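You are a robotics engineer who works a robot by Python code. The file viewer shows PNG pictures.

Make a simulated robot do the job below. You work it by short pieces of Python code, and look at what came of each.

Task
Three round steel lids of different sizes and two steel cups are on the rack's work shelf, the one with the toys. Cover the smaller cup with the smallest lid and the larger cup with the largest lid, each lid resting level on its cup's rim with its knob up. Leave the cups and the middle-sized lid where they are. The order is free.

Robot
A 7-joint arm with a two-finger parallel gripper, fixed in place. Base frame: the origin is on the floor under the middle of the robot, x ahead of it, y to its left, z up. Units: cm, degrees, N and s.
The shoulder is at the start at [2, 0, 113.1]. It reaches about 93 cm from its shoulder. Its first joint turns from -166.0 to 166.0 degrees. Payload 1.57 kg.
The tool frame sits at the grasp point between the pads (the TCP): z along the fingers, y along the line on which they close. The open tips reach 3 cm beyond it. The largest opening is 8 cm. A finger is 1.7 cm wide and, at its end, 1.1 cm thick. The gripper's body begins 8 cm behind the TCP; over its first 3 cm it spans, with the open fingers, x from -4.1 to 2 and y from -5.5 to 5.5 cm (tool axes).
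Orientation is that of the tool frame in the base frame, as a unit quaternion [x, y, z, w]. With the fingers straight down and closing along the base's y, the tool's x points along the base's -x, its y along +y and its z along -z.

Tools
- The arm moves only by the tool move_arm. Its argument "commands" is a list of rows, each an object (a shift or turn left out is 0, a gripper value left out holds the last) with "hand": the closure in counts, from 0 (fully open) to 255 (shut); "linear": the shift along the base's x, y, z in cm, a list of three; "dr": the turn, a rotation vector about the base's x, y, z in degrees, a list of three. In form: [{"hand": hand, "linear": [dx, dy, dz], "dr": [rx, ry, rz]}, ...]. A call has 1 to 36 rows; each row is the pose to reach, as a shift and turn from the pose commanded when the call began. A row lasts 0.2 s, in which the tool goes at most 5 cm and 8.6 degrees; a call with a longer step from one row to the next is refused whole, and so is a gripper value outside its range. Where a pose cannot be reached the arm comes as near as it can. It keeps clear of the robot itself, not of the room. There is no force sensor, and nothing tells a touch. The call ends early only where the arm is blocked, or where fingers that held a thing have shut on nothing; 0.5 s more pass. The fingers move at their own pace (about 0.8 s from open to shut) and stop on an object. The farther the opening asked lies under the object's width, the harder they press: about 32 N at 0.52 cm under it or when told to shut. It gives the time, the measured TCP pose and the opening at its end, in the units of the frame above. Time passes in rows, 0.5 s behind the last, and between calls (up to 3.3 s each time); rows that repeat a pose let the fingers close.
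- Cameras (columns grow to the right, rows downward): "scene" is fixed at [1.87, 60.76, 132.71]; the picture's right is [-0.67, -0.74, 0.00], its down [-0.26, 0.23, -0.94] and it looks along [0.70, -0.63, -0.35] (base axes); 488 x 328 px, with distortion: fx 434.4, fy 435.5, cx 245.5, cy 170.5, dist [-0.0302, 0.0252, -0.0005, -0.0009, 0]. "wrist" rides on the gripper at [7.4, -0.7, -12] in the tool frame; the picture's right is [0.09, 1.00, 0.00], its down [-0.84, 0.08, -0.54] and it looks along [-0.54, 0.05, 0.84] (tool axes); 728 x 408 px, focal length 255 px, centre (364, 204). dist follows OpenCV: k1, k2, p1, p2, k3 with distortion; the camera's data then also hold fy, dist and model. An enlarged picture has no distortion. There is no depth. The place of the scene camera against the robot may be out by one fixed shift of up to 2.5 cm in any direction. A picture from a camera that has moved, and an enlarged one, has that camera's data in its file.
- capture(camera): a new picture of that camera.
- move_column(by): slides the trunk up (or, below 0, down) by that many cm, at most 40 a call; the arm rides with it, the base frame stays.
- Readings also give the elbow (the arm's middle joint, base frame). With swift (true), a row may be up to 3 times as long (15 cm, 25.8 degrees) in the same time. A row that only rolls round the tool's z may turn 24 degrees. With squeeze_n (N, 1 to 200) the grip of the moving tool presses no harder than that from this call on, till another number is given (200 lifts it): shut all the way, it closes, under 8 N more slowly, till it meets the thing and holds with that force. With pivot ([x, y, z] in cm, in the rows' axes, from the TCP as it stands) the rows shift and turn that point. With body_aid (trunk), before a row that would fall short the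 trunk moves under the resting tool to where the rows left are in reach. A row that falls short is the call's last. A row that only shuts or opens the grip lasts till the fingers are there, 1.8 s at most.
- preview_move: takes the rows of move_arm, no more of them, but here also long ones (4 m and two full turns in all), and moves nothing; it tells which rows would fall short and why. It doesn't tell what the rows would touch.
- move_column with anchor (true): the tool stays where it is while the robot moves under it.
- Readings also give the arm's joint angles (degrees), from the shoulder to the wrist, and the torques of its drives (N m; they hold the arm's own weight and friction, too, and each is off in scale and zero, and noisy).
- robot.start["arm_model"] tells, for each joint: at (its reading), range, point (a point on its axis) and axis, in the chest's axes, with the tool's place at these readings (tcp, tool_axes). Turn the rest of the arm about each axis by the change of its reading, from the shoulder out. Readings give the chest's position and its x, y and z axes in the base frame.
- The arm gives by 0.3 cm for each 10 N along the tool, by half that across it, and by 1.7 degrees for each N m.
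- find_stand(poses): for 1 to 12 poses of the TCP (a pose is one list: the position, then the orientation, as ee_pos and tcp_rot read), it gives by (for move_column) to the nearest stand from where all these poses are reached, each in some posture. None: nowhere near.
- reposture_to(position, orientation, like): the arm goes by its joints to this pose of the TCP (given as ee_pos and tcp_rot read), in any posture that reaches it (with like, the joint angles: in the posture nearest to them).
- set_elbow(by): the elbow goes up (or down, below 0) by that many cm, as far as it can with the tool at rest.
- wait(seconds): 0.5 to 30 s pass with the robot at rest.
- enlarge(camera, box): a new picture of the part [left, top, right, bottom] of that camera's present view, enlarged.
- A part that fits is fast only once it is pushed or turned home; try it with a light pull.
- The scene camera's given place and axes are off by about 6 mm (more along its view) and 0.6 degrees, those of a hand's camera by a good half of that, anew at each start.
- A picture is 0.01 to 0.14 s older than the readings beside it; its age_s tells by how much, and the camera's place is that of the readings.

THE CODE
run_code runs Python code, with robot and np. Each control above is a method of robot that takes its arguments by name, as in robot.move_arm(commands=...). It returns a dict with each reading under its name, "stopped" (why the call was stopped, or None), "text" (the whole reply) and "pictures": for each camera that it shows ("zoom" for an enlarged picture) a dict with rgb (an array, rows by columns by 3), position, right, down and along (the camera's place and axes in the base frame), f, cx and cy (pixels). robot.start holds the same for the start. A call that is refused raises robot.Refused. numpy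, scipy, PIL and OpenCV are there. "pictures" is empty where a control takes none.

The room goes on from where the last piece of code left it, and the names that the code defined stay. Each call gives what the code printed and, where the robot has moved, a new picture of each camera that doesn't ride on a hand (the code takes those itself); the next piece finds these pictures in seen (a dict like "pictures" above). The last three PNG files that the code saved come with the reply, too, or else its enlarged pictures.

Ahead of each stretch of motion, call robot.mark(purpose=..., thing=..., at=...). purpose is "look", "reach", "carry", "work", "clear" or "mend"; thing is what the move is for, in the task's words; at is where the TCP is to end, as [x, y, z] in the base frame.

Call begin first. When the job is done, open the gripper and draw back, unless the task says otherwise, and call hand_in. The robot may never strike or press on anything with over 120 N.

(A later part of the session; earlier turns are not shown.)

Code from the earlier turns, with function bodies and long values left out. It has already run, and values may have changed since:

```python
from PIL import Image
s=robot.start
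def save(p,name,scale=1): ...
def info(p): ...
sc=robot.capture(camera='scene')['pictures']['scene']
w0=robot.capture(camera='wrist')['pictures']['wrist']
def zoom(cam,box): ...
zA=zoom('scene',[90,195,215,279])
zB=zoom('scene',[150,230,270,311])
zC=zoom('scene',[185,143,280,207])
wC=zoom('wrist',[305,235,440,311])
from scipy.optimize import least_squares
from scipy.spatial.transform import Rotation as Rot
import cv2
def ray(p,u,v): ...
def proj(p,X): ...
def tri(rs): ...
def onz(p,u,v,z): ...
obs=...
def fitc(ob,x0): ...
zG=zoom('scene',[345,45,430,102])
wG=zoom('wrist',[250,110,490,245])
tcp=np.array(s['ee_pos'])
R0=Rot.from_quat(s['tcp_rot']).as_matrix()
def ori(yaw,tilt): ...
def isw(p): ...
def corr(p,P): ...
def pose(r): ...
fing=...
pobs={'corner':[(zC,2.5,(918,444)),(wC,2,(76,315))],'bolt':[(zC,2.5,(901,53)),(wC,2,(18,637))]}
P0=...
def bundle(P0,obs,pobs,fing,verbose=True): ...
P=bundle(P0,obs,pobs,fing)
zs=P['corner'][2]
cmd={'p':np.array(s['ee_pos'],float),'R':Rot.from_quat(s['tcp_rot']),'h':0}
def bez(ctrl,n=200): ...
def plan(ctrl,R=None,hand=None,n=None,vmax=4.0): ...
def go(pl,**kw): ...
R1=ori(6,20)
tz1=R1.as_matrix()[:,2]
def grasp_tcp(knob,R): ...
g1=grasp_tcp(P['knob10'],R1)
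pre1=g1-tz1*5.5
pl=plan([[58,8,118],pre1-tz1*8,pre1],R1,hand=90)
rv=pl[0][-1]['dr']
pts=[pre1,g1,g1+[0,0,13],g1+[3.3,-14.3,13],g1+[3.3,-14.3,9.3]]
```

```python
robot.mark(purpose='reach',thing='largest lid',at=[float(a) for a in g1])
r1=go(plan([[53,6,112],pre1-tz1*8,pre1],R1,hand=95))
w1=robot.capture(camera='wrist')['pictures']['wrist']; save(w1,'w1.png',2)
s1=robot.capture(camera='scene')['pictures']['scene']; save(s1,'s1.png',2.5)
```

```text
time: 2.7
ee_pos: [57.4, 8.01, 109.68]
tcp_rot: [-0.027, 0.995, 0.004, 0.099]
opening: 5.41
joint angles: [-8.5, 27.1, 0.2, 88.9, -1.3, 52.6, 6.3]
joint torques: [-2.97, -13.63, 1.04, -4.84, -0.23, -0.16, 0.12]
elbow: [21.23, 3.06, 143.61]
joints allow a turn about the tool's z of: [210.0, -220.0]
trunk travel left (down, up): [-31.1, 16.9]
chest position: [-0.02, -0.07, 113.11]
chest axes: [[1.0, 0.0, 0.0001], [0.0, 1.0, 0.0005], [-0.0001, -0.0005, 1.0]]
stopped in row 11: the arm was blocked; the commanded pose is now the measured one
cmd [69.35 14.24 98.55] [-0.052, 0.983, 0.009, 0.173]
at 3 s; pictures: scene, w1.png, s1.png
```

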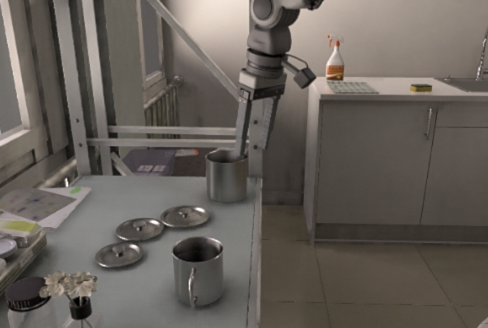

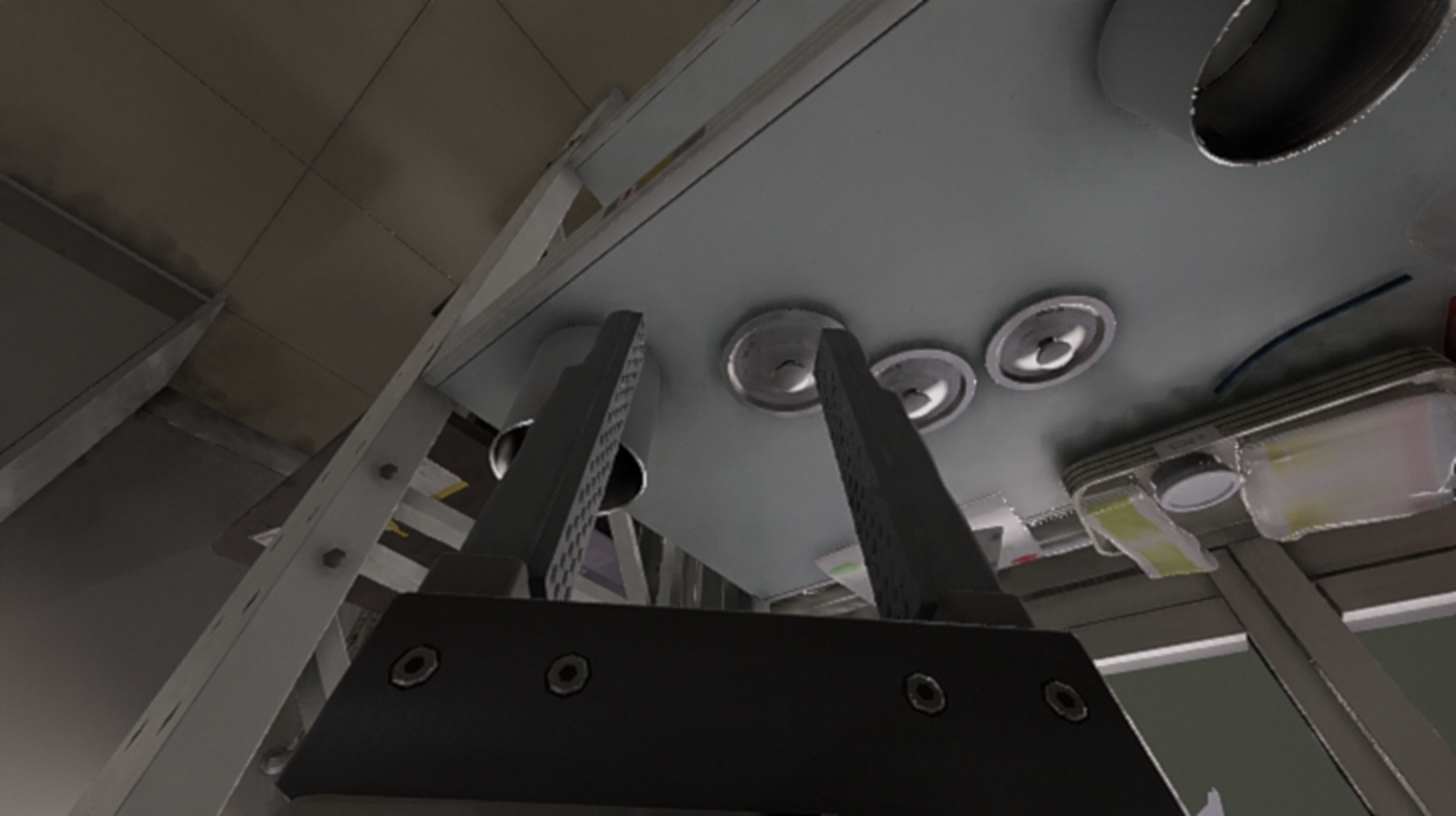

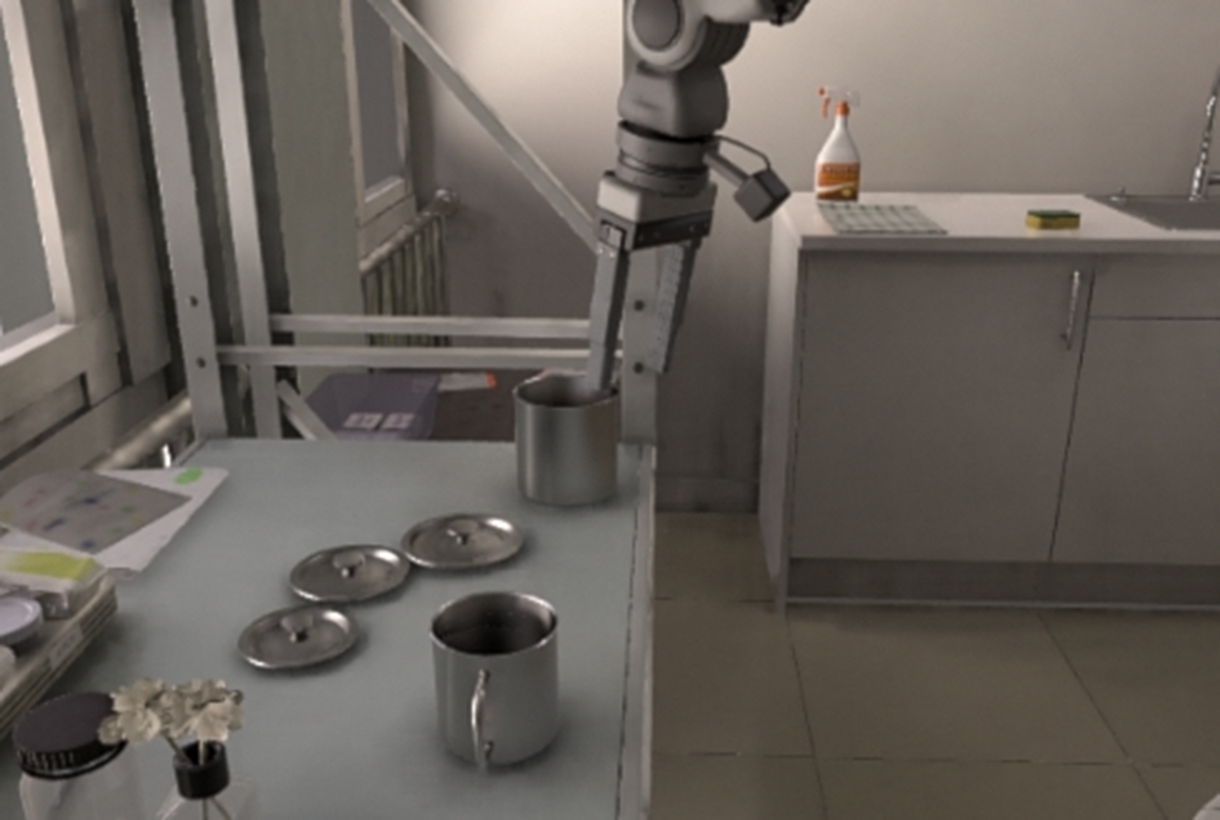

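```python
cmd.update(p=np.array(s['ee_pos'],float),R=Rot.from_quat(s['tcp_rot']),h=0)
rows=plan([[53,6,112],pre1-tz1*8,pre1],R1,hand=95)[0]
e0=P['corner'][:2]; e1=onz(corr(zB,P),993/2.5,815/2.5,P['corner'][2])[:2]
ed=(e1-e0)/np.linalg.norm(e1-e0); en=np.array([ed[1],-ed[0]]); print('edge dir',ed,'inward',en)
ef=onz(corr(zB,P),1115/2.5,815/2.5,P['corner'][2])[:2]; off=(ef-e0)@en; print('front offset',off)
depth=lambda X:(np.array(X)[:2]-e0)@en-off
for i,row in enumerate(rows[:14]):
    p=cmd['p']+row['linear']; R=(Rot.from_rotvec(np.radians(row['dr']))*cmd['R']).as_matrix(); w=p-22.5*R[:,2]
    print(i+1,p,'wrist',w,round(depth(w),1),row['hand'])
cmd.update(p=np.array(r1['ee_pos'],float),R=Rot.from_quat(r1['tcp_rot']),h=rows[10]['hand'])
am=s['arm_model']
def fk(q,chest):
    T=np.eye(4); out=[]
    for i in range(7):
        pt=np.array(am['point'][i]); out.append((T@[*pt,1])[:3]+chest)
        Rm=Rot.from_rotvec(np.radians(q[i]-am['at'][i])*np.array(am['axis'][i])).as_matrix()
        A=np.eye(4);A[:3,:3]=Rm;A[:3,3]=pt-Rm@pt;T=T@A
    out.append((T@[*am['tcp'],1])[:3]+chest)
    return np.array(out),T[:3,:3]@np.array(am['tool_axes']).T
J,_=fk(r1['joint angles'],np.array(r1['chest position']))
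for j in J: print(j,round(depth(j),1),proj(corr(sc,P),j)*2.5)
t1=zoom('scene',[225,0,345,80]); save(t1,'t1.png',2.5)
t2=zoom('scene',[0,0,280,188]); save(t2,'t2.png',2.5)
im=np.clip((w1['rgb']/255.)**.55*255,0,255).astype(np.uint8); Image.fromarray(im[::-1,::-1]).resize((1456,816),Image.LANCZOS).save('w1f.png')
```

```text
edge dir [-0.71  0.71] inward [0.71 0.71]
front offset -1.791877696234237
1 [ 39.35  -3.55 121.57] wrist [ 39.28  -3.6  144.07] -19.5 7
2 [ 40.22  -2.95 120.97] wrist [ 39.92  -3.01 143.47] -18.6 15
3 [ 41.58  -2.01 120.04] wrist [ 40.93  -2.09 142.54] -17.2 22
4 [ 43.37  -0.79 118.86] wrist [ 42.27  -0.89 141.33] -15.5 29
5 [ 45.51   0.65 117.46] wrist [ 43.88   0.52 139.9 ] -13.3 36
6 [ 47.95   2.26 115.92] wrist [ 45.72   2.08 138.31] -10.9 44
7 [ 50.6    3.98 114.26] wrist [ 47.72   3.74 136.57] -8.3 51
8 [ 53.39   5.74 112.53] wrist [ 49.83   5.44 134.74] -5.6 58
9 [ 56.22   7.48 110.74] wrist [ 51.99   7.12 132.84] -2.9 65
10 [ 59.01   9.14 108.92] wrist [ 54.11   8.71 130.87] -0.3 73
11 [ 61.66  10.66 107.06] wrist [ 56.13  10.15 128.87] 2.1 80
12 [ 64.05  11.97 105.2 ] wrist [ 57.94  11.38 126.84] 4.3 87
13 [ 66.08  13.   103.34] wrist [ 59.46  12.34 124.84] 6.1 94
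14 [ 67.64  13.7  101.57] wrist [ 60.59  12.99 122.92] 7.3 95
[ 1.98 -0.07 99.11] -43.3 [[1582.68  769.64]]
[  1.98  -0.07 113.11] -43.3 [[1686.75  493.04]]
[  6.85   0.66 122.72] -39.4 [[1605.8   250.28]]
[ 21.22   2.81 143.6 ] -27.7 [[1315.35 -277.79]]
[ 32.36   4.52 141.9 ] -18.6 [[1043.99 -201.01]]
[ 52.9    7.67 131.76] -1.9 [[693.88  18.36]]
[ 54.28   7.76 124.9 ] -0.8 [[675.11 127.9 ]]
[ 57.35   7.97 109.71] 1.5 [[639.02 338.47]]
at 3 s; pictures: t1.png, t2.png, w1f.png
```

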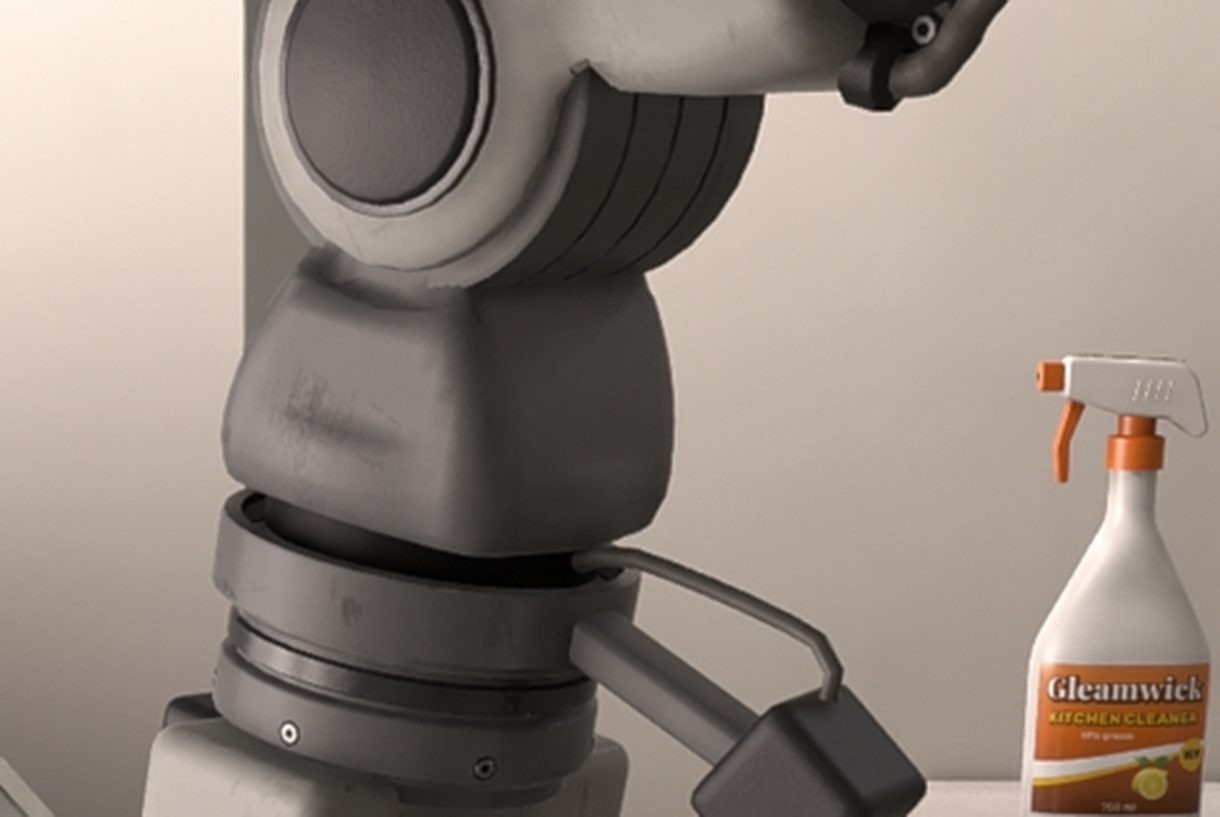

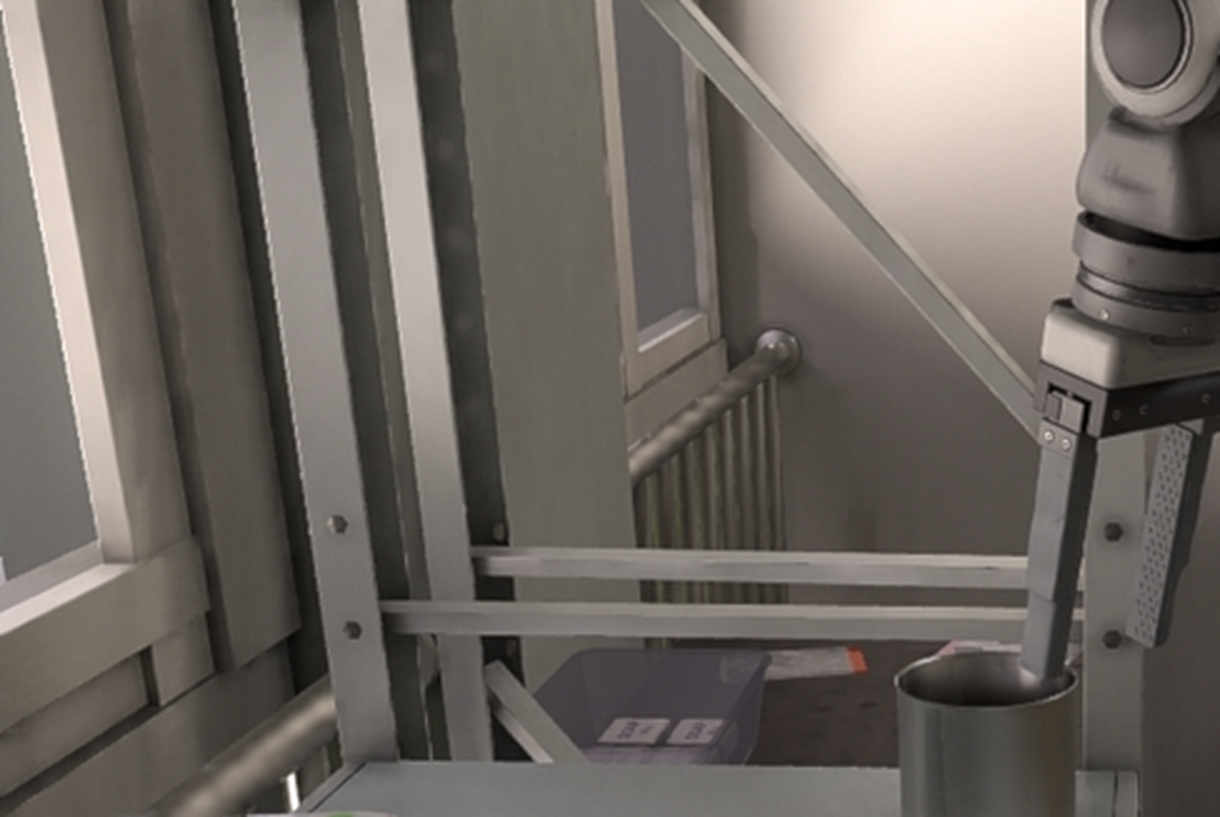

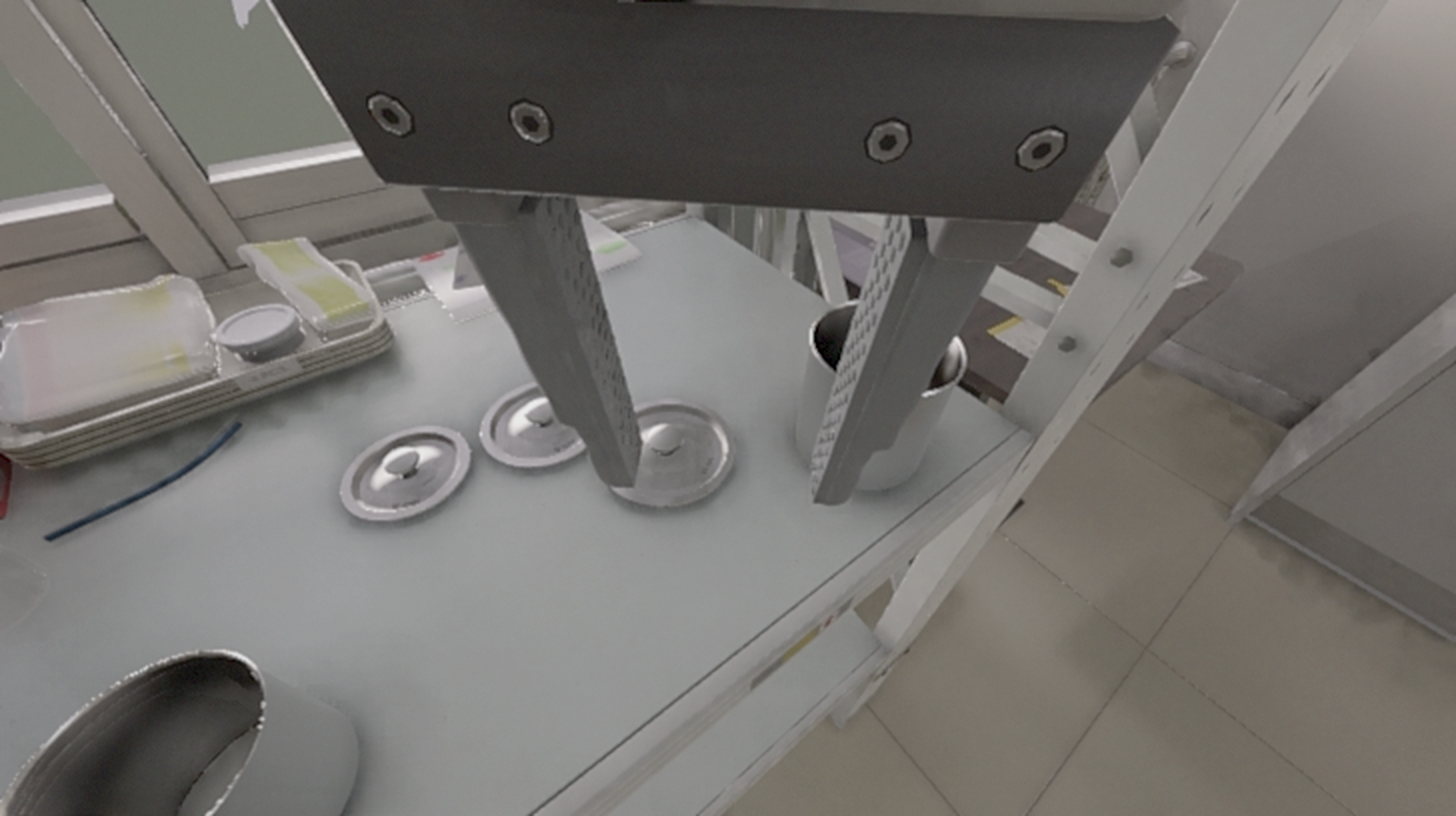

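```python
o,d=ray(corr(wG,P),503/2,398/2); t=((P['corner'][:2]-o[:2])@d[:2])/(d[:2]@d[:2]); print('lower shelf',o+t*d)
print('top of view at far post',ray(corr(sc,P),255,0)[0]+ray(corr(sc,P),255,0)[1]*107)
def ik(p,R,chest,q0=None):
    az=-np.degrees(np.arctan2(p[1],p[0]-2))
    q0=np.array([az,40,0,70,0,50,0.]) if q0 is None else np.array(q0,float)
    def res(q):
        J,Rm=fk(q,chest)
        return np.r_[J[-1]-p,30*Rot.from_matrix(Rm@R.as_matrix().T).as_rotvec(),.01*(q[2]-q0[2])]
    rg=np.array(am['range']); o=least_squares(res,q0,bounds=(rg[:,0],rg[:,1])); return o.x,np.linalg.norm(o.fun[:6])
def top(q,chest,rad=5.5):
    J,_=fk(q,chest); best=0
    for a,b in((J[3],J[4]),(J[4],J[5]),(J[5],J[6])):
        for t in np.linspace(0,1,30):
            X=a+(b-a)*t; dd=min(0,depth(X))
            if -dd<rad: best=max(best,X[2]+np.sqrt(rad**2-dd**2))
    return best
print('blocked ref',top(r1['joint angles'],np.array(r1['chest position'])))
kL=np.r_[P['cupL'][:2],P['cupL'][2]+1.25]; kS=np.r_[P['cupS'][:2],P['cupS'][2]+1.25]
for tilt in(20,25,30,35):
  for dz in(-10,-15,-20,-25):
    ch=np.array([0,0,113.1+dz]); out=[]
    for kn,yaw in[(P['knob10'][:3],6),(np.r_[72.5,12,kL[2]+2.5],6),(kL+[0,0,2.5],6),(P['knob8'][:3],32),(np.r_[60,30.5,kS[2]+2.5],32),(kS+[0,0,2.5],32)]:
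        R=ori(yaw,tilt); q,e=ik(grasp_tcp(kn,R),R,ch); out.append(f'{top(q,ch):.1f}/{q[3]:.0f}'+('!' if e>.05 else ''))
    print(tilt,dz,out)
```

```text
lower shelf [ 78.83 -12.95  41.89]
top of view at far post [ 79.07 -12.15 133.44]
blocked ref 137.0422348144908
20 -10 ['124.9/60', '132.5/45', '131.9/34', '126.5/55', '133.6/71', '131.3/99']
20 -15 ['123.1/55', '131.9/33', '131.8/11!', '123.9/50', '131.8/65', '130.8/93']
20 -20 ['121.4/49', '131.5/11!', '130.9/11!', '121.2/43', '130.0/56', '130.3/86']
20 -25 ['120.0/38', '130.3/11!', '129.5/11!', '120.1/30', '130.0/43', '130.0/78']
25 -10 ['124.6/68', '132.5/56', '131.2/48', '126.7/64', '132.9/78', '129.6/104']
25 -15 ['122.9/64', '131.1/47', '131.1/37', '124.4/60', '131.3/72', '129.3/98']
25 -20 ['121.3/58', '131.1/32', '130.9/11!', '122.0/54', '129.8/64', '129.2/92']
25 -25 ['119.8/51', '130.5/11!', '129.6/11!', '119.5/45', '129.2/54', '129.1/84']
30 -10 ['123.7/74', '131.9/64', '130.0/58', '126.4/71', '131.9/84', '127.6/109']
30 -15 ['122.2/71', '130.7/57', '130.0/49', '124.2/67', '130.5/79', '127.6/103']
30 -20 ['120.8/66', '130.1/47', '130.0/37', '122.0/63', '129.2/72', '127.6/97']
30 -25 ['119.4/60', '130.1/29', '129.6/11!', '119.9/56', '128.2/63', '127.6/90']
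35 -10 ['122.6/80', '130.8/72', '128.4/66', '125.7/77', '130.5/90', '125.0/113']
35 -15 ['121.1/77', '129.9/65', '128.4/59', '123.6/74', '129.3/85', '125.0/108']
35 -20 ['119.8/73', '129.1/57', '128.4/49', '121.6/70', '128.3/78', '125.0/102']
35 -25 ['118.6/68', '128.9/45', '128.4/35', '119.6/64', '127.3/70', '125.0/95']
at 3 s; pictures: none, as the robot has not moved
```

```python
robot.mark(purpose='mend',thing='arm under the rack\'s upper shelf',at=[57.4,8.0,97.7])
r2=robot.move_column(by=-12); print(r2['text'])
cmd.update(p=np.array(r2['ee_pos'],float),R=Rot.from_quat(r2['tcp_rot']))
w2=robot.capture(camera='wrist')['pictures']['wrist']; save(w2,'w2.png',2)
s2=robot.capture(camera='scene')['pictures']['scene']; save(s2,'s2.png',2.5)
```

```text
time: 4.8
ee_pos: [57.32, 8.09, 97.94]
tcp_rot: [-0.028, 0.995, 0.005, 0.1]
opening: 5.41
joint angles: [-8.3, 27.0, 0.5, 88.9, -1.4, 52.6, 6.3]
joint torques: [-0.65, -12.07, 0.02, -4.06, -0.07, -0.23, 0.09]
elbow: [21.0, 2.73, 131.8]
trunk travel left (down, up): [-19.1, 28.9]
chest position: [0.11, -0.07, 101.19]
chest axes: [[1.0, 0.0, 0.0], [0.0, 1.0, 0.0], [0.0, 0.0, 1.0]]
at 5 s; pictures: scene, w2.png, s2.png
```

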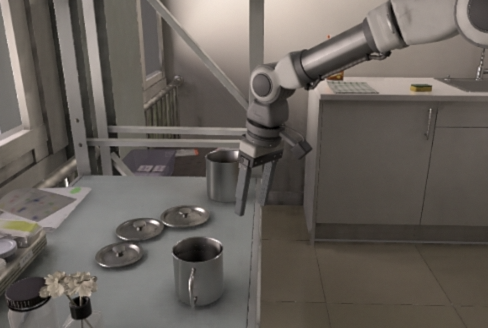

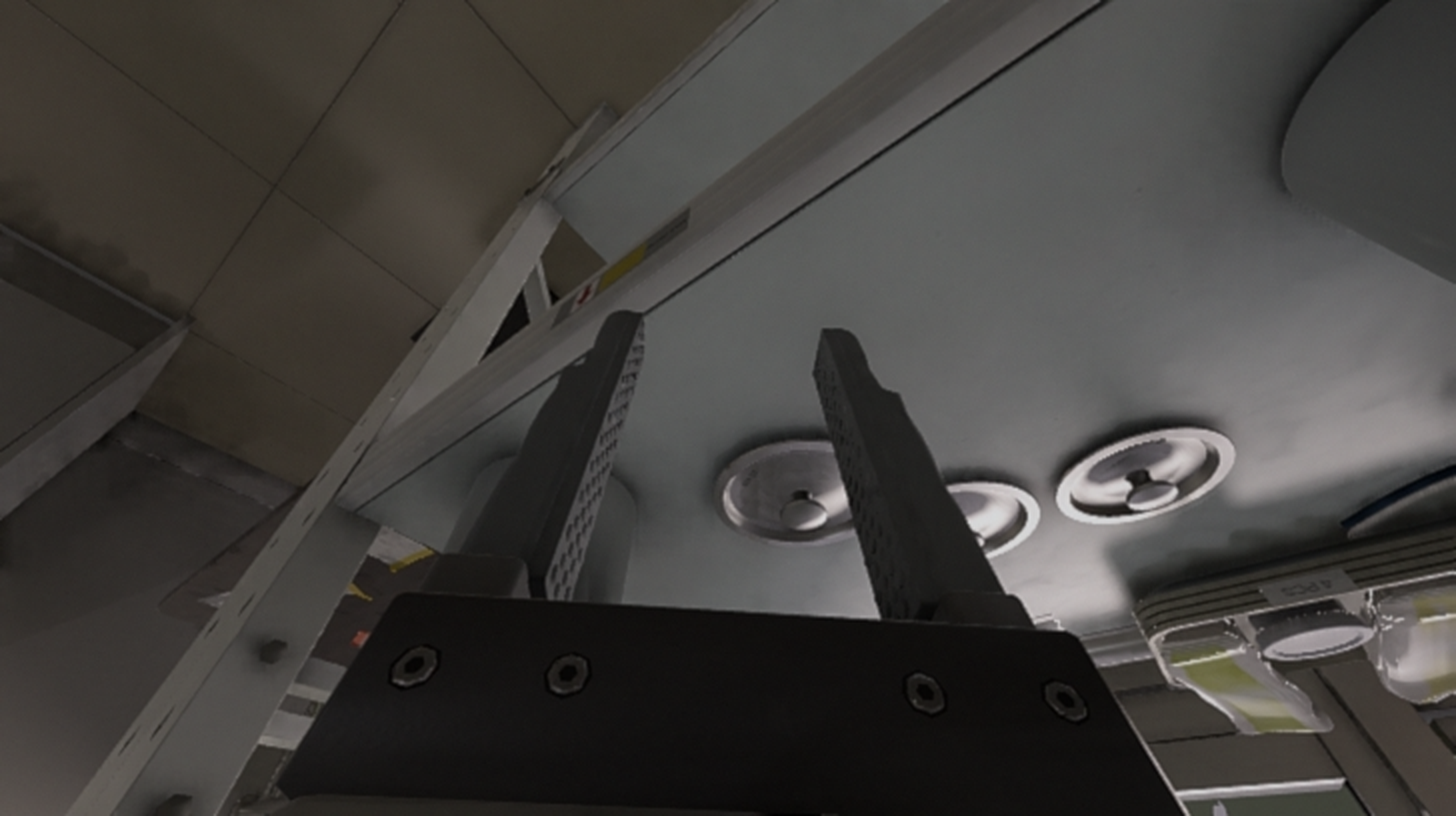

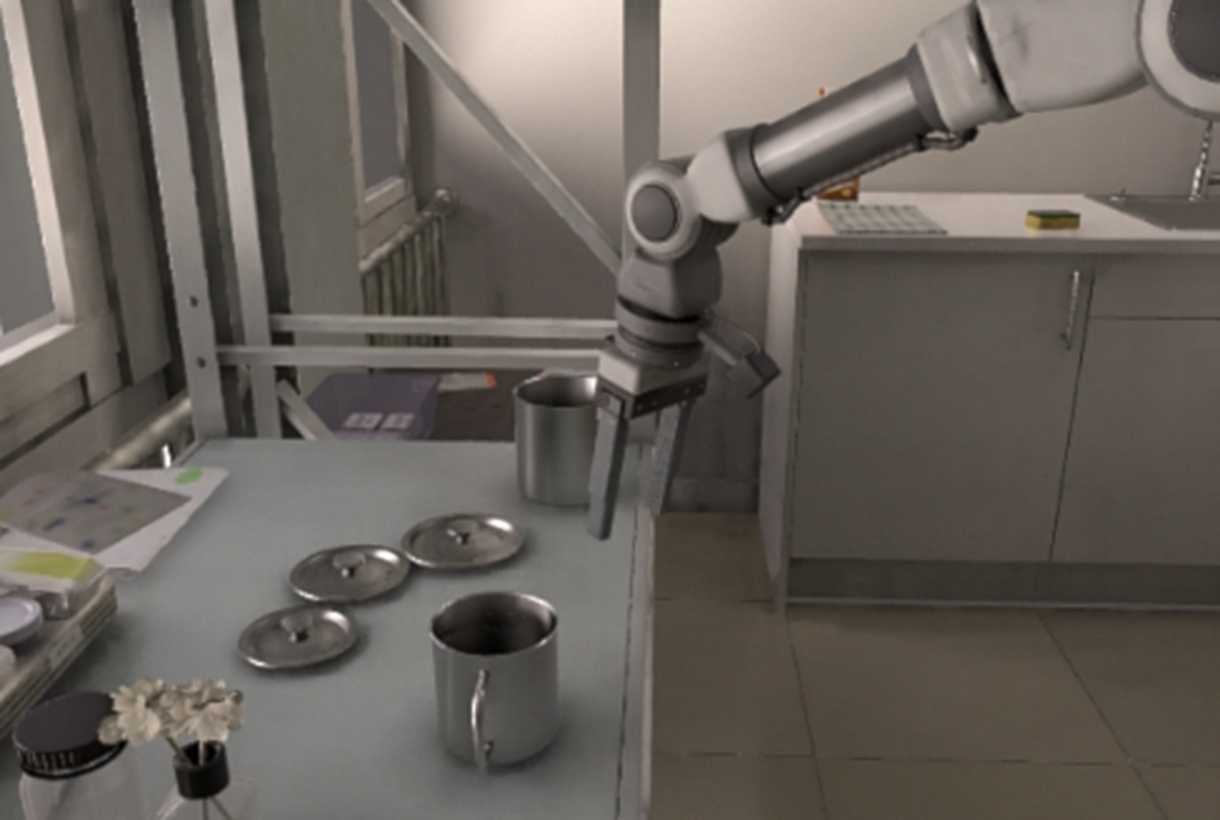

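```python
w2A=zoom('wrist',[335,210,460,280]); w2B=zoom('wrist',[510,203,635,273]); z2G=zoom('scene',[210,165,295,222])
save(w2A,'a.png',2); save(w2B,'b.png',2); save(z2G,'c.png',2.5)
print(proj(corr(w2A,P),P['knob10'][:3])*2,proj(corr(w2B,P),P['knob8'][:3])*2)
t,R,op=pose(r2)
for a,b in((-1,-1),(1,-1),(1,1)): print(proj(corr(z2G,P),t+R@[a*.84,b*(op/2+.13),2.98])*2.5)
```

```text
[[774.2  543.61]] [[740.25 517.16]]
[[702.63 516.16]]
[[788.87 572.42]]
[[504.01 698.18]]
at 5 s; pictures: a.png, b.png, c.png
```

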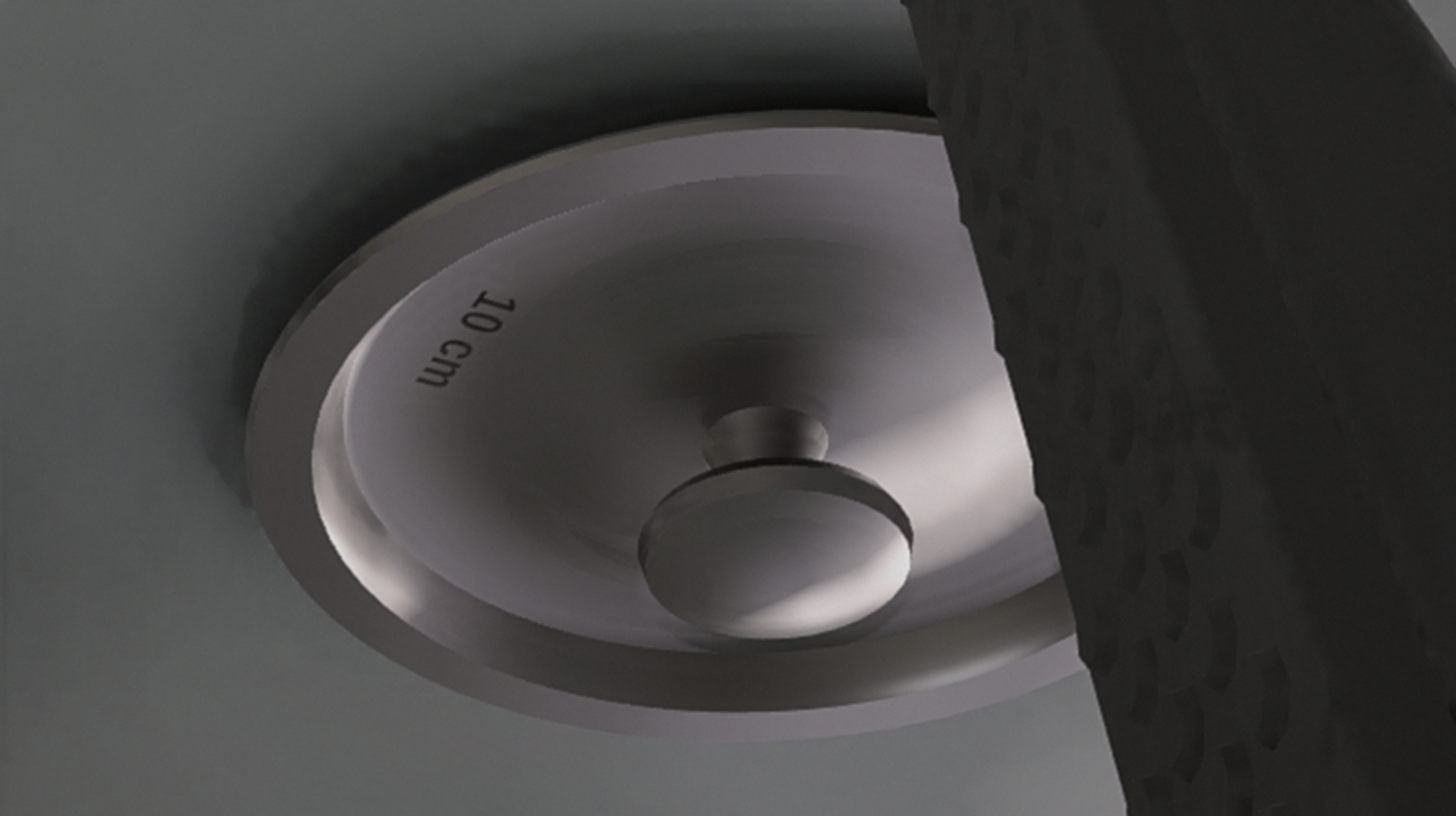

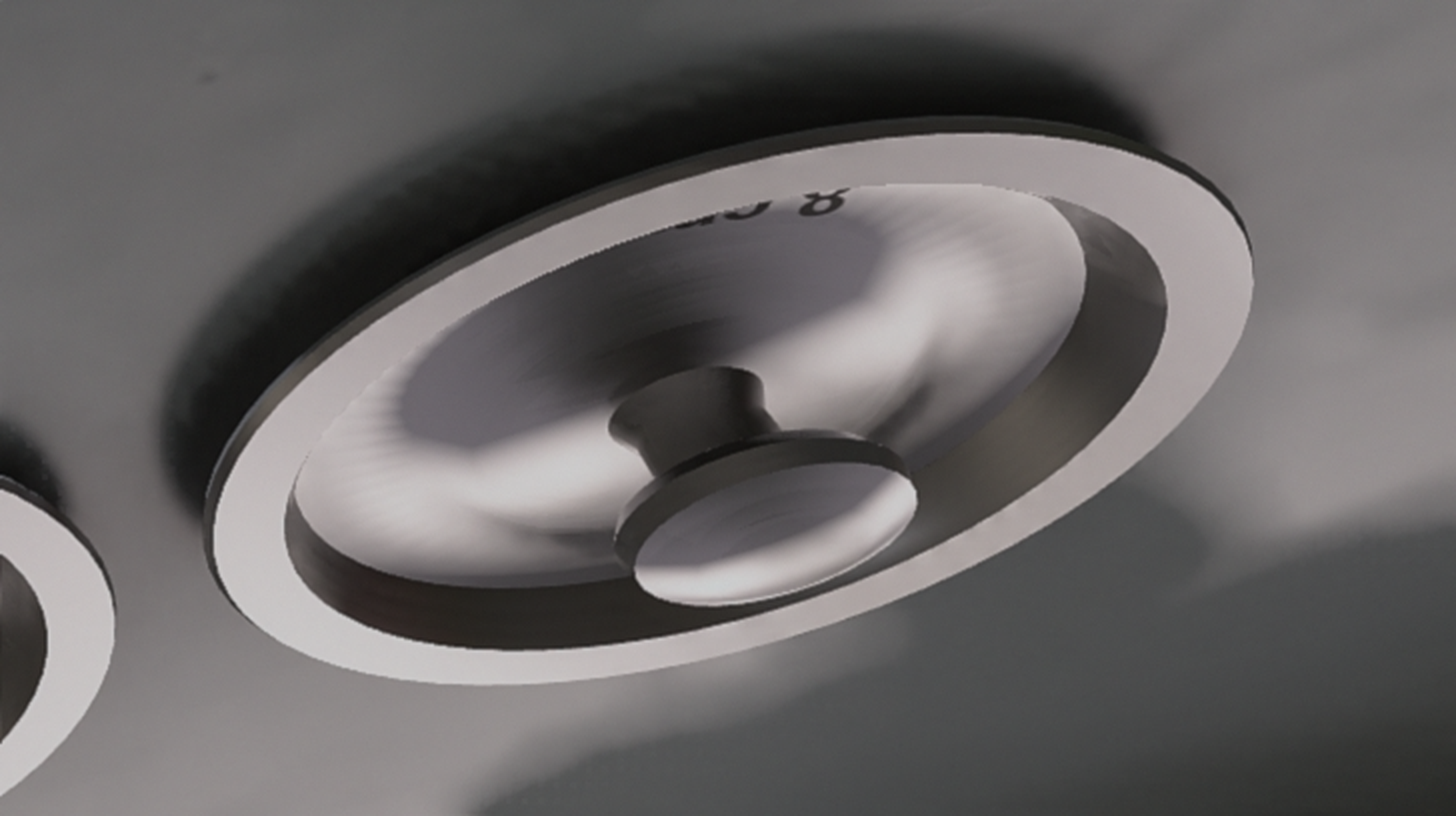

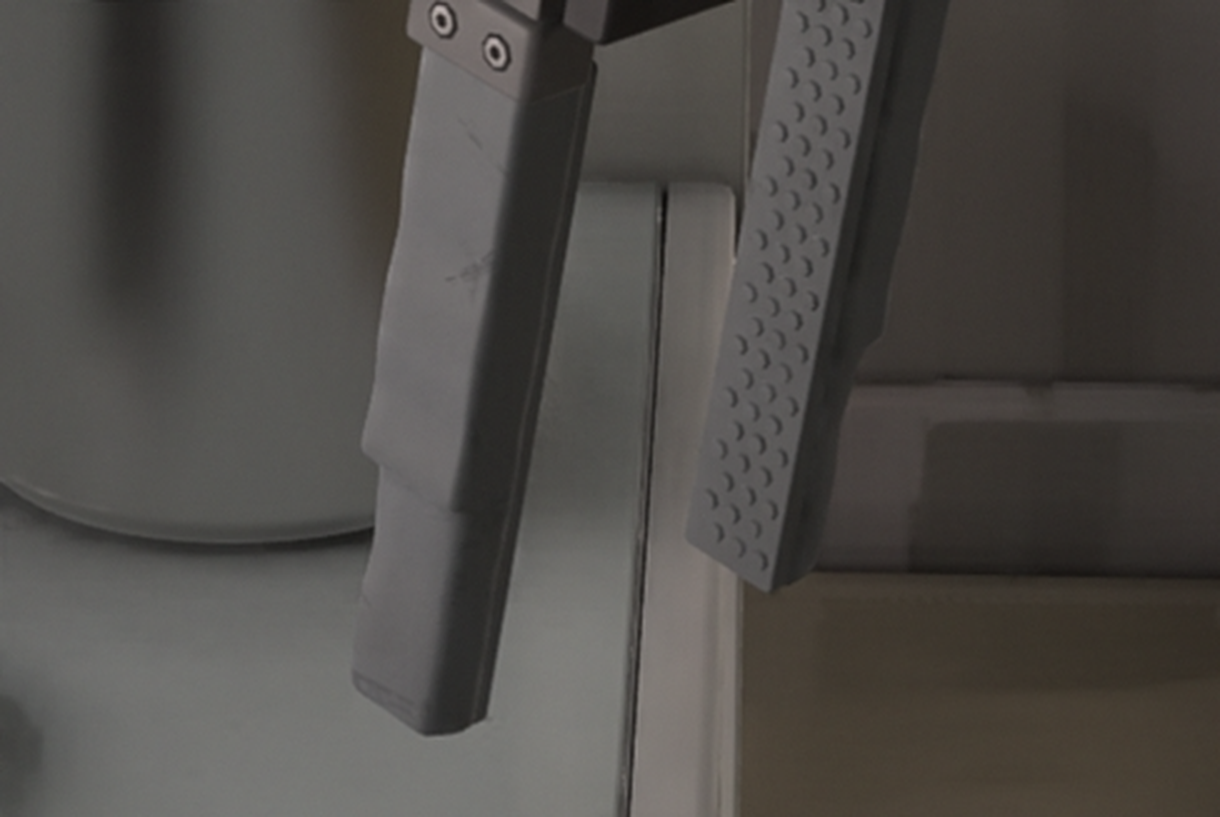

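```python
obs['lid10'].append((w2A,2,[(247,470),(270,555),(350,643),(470,700),(600,731),(740,741),(900,726),(1060,678),(930,134),(820,127),(680,137),(540,171),(400,243)]))
obs['knob10'].append((w2A,2,[(645,567),(665,525),(720,496),(785,488),(860,502),(908,548),(893,597),(840,628),(770,638),(700,626),(660,600)]))
obs['lid8'].append((w2B,2,[(214,535),(250,435),(370,325),(550,224),(750,160),(960,133),(1120,150),(1220,204),(1253,275),(1220,380),(1100,490),(900,594),(700,659),(490,685),(330,665),(240,610)]))
obs['knob8'].append((w2B,2,[(635,568),(665,522),(740,480),(830,463),(895,472),(917,498),(890,540),(810,586),(720,604),(660,595)]))
obs['cupS'].append((w1,2,[(1191,125),(1205,153),(1250,166),(1320,146),(1400,88),(1448,25),(1205,62),(1240,8)]))
pobs['corner']+=[(w1,2,(437,387)),(w2,2,(355,512))]
fing.append((z2G,2.5,pose(r2),[((-1,-1),(685,539)),((1,-1),(771,594)),((1,1),(486,718))]))
fing.append((w2,2,pose(r2),[((-1,-1),(645,358)),((1,-1),(643,312)),((-1,1),(813,372)),((1,1),(822,328))]))
P=bundle(P,obs,pobs,fing)
print('stem base10',tri([ray(corr(w2A,P),766/2,445/2),(np.r_[P['knob10'][:2],0],np.array([0,0,1.]))]))
print('stem base8',tri([ray(corr(w2B,P),686/2,408/2),(np.r_[P['knob8'][:2],0],np.array([0,0,1.]))]))
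R1=ori(8,26); tz1=R1.as_matrix()[:,2]
g1=grasp_tcp(P['knob10'],R1); pre1=g1-tz1*3.2
def headroom(pl,r):
    q=r['joint angles']; ch=np.array(r['chest position']); out=[]
    for row in pl[0]:
        q,e=ik(cmd['p']+row['linear'],Rot.from_rotvec(np.radians(row['dr']))*cmd['R'],ch,q); out.append(top(q,ch,4.2))
    return np.array(out)
pl=plan([[63,12,98.5],pre1-tz1*2.5,pre1],R1,hand=105)
print(g1,pre1,len(pl[0]),robot.preview_move(commands=pl[0])['text'],headroom(pl,r2))
rv=pl[0][-1]['dr']
pts=[pre1,g1,g1+[0,0,12],g1+[3.3,-14.3,12],g1+[3.3,-14.3,9.3]]
print(robot.preview_move(commands=[{'linear':[float(a) for a in p-cmd['p']],'dr':rv} for p in pts])['text'])
```

```text
cost 73.4 239
sp [-0.11 -0.24 -1.32] +- [0.18 0.22 0.21]
sr [0.02 0.17 0.1 ] +- [0.13 0.16 0.08]
wp [-0.03  0.16  0.32] +- [0.02 0.06 0.12]
wr [-0.15 -0.02 -0.12] +- [0.07 0.06 0.11]
fg [0.81 0.09 2.96] +- [0.01 0.03 0.09]
cupS [48.72 27.67 97.94  3.84] +- [0.07 0.07 0.12 0.02]
cupL [74.9   0.17 99.87  4.83] +- [0.1  0.05 0.1  0.02]
lid10 [71.69 14.37 90.76  5.14] +- [0.09 0.04 0.11 0.03]
lid8 [66.72 31.96 90.8   4.17] +- [0.09 0.07 0.11 0.03]
knob10 [71.68 14.37 91.82  1.33] +- [0.09 0.04 0.11 0.02]
knob8 [66.71 31.95 91.9   1.14] +- [0.09 0.07 0.11 0.02]
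corner [ 78.41 -12.76  90.17] +- [0.19 0.12 0.17]
bolt [ 78.69 -12.54  98.51] +- [0.22 0.13 0.18]
stem base10 (array([71.67, 14.38, 90.44]), [np.float64(0.01), np.float64(0.01)])
stem base8 (array([66.7 , 31.95, 90.47]), [np.float64(0.01), np.float64(0.01)])
[70.64 14.22 93.78] [69.25 14.03 96.66] 6 every row is in reach [124.14 124.97 125.67 125.82 125.18 124.52]
every row is in reach
at 5 s; pictures: scene
```

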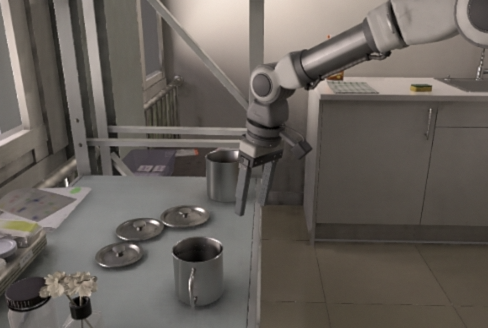

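```python
robot.mark(purpose='reach',thing='largest lid',at=[float(a) for a in g1])
r3=go(plan([[63,12,98.5],pre1-tz1*2.5,pre1],R1,hand=105,n=8))
w3=robot.capture(camera='wrist')['pictures']['wrist']; save(w3,'w3.png',2)
def circ(c,n=72):
    a=np.linspace(0,2*np.pi,n,endpoint=False); return np.stack([c[0]+c[3]*np.cos(a),c[1]+c[3]*np.sin(a),np.full(n,c[2])],1)
def over(p,name,s_,cs=(),pts=(),gamma=.8):
    im=(np.clip(p['rgb']/255.,0,1)**gamma*255).astype(np.uint8); im=cv2.resize(im,None,fx=s_,fy=s_,interpolation=cv2.INTER_CUBIC); q=corr(p,P)
    for c in cs:
        for u,v in (proj(q,circ(c,36))+.5)*s_-.5: cv2.circle(im,(int(round(u)),int(round(v))),1,(0,255,0),-1)
    for X in pts:
        u,v=(proj(q,X)[0]+.5)*s_-.5; cv2.circle(im,(int(round(u)),int(round(v))),2,(255,0,0),-1)
    Image.fromarray(im).save(name)
def tips(r):
    t,R,op=pose(r); return [t+R@[a*P['fg'][0],b*(op/2+P['fg'][1]),P['fg'][2]] for a in(-1,1) for b in(-1,1)]
def zoom_on(cam,base,X,w):
    u,v=proj(corr(base,P),X)[0]; H,W=base['rgb'].shape[:2]; h=w*H/W
    u=np.clip(u,w/2,W-w/2); v=np.clip(v,h/2,H-h/2)
    return zoom(cam,[int(u-w/2),int(v-h/2),int(u+w/2),int(v+h/2)])
w3A=zoom_on('wrist',w3,P['knob10'][:3],260); z3=zoom_on('scene',sc,P['knob10'][:3]+[0,0,1],82)
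over(w3A,'a.png',2,[P['lid10'],P['knob10']],tips(r3)); over(z3,'b.png',2.5,[P['lid10'],P['knob10']],tips(r3))
```

```text
time: 6.9
ee_pos: [69.3, 14.0, 96.46]
tcp_rot: [-0.067, 0.972, 0.013, 0.224]
opening: 4.66
joint angles: [-11.9, 40.9, 0.9, 70.9, -4.0, 42.5, 6.9]
joint torques: [-0.78, -14.78, 0.07, -4.58, -0.11, -0.37, 0.12]
elbow: [27.39, 5.3, 126.13]
joints allow a turn about the tool's z of: [200.0, -210.0]
trunk travel left (down, up): [-19.1, 28.9]
chest position: [0.11, -0.07, 101.19]
chest axes: [[1.0, 0.0, 0.0001], [0.0, 1.0, 0.0], [-0.0001, 0.0, 1.0]]
cmd [69.25 14.03 96.66] [-0.068, 0.972, 0.016, 0.224]
at 7 s; pictures: scene, w3.png, a.png, b.png
```

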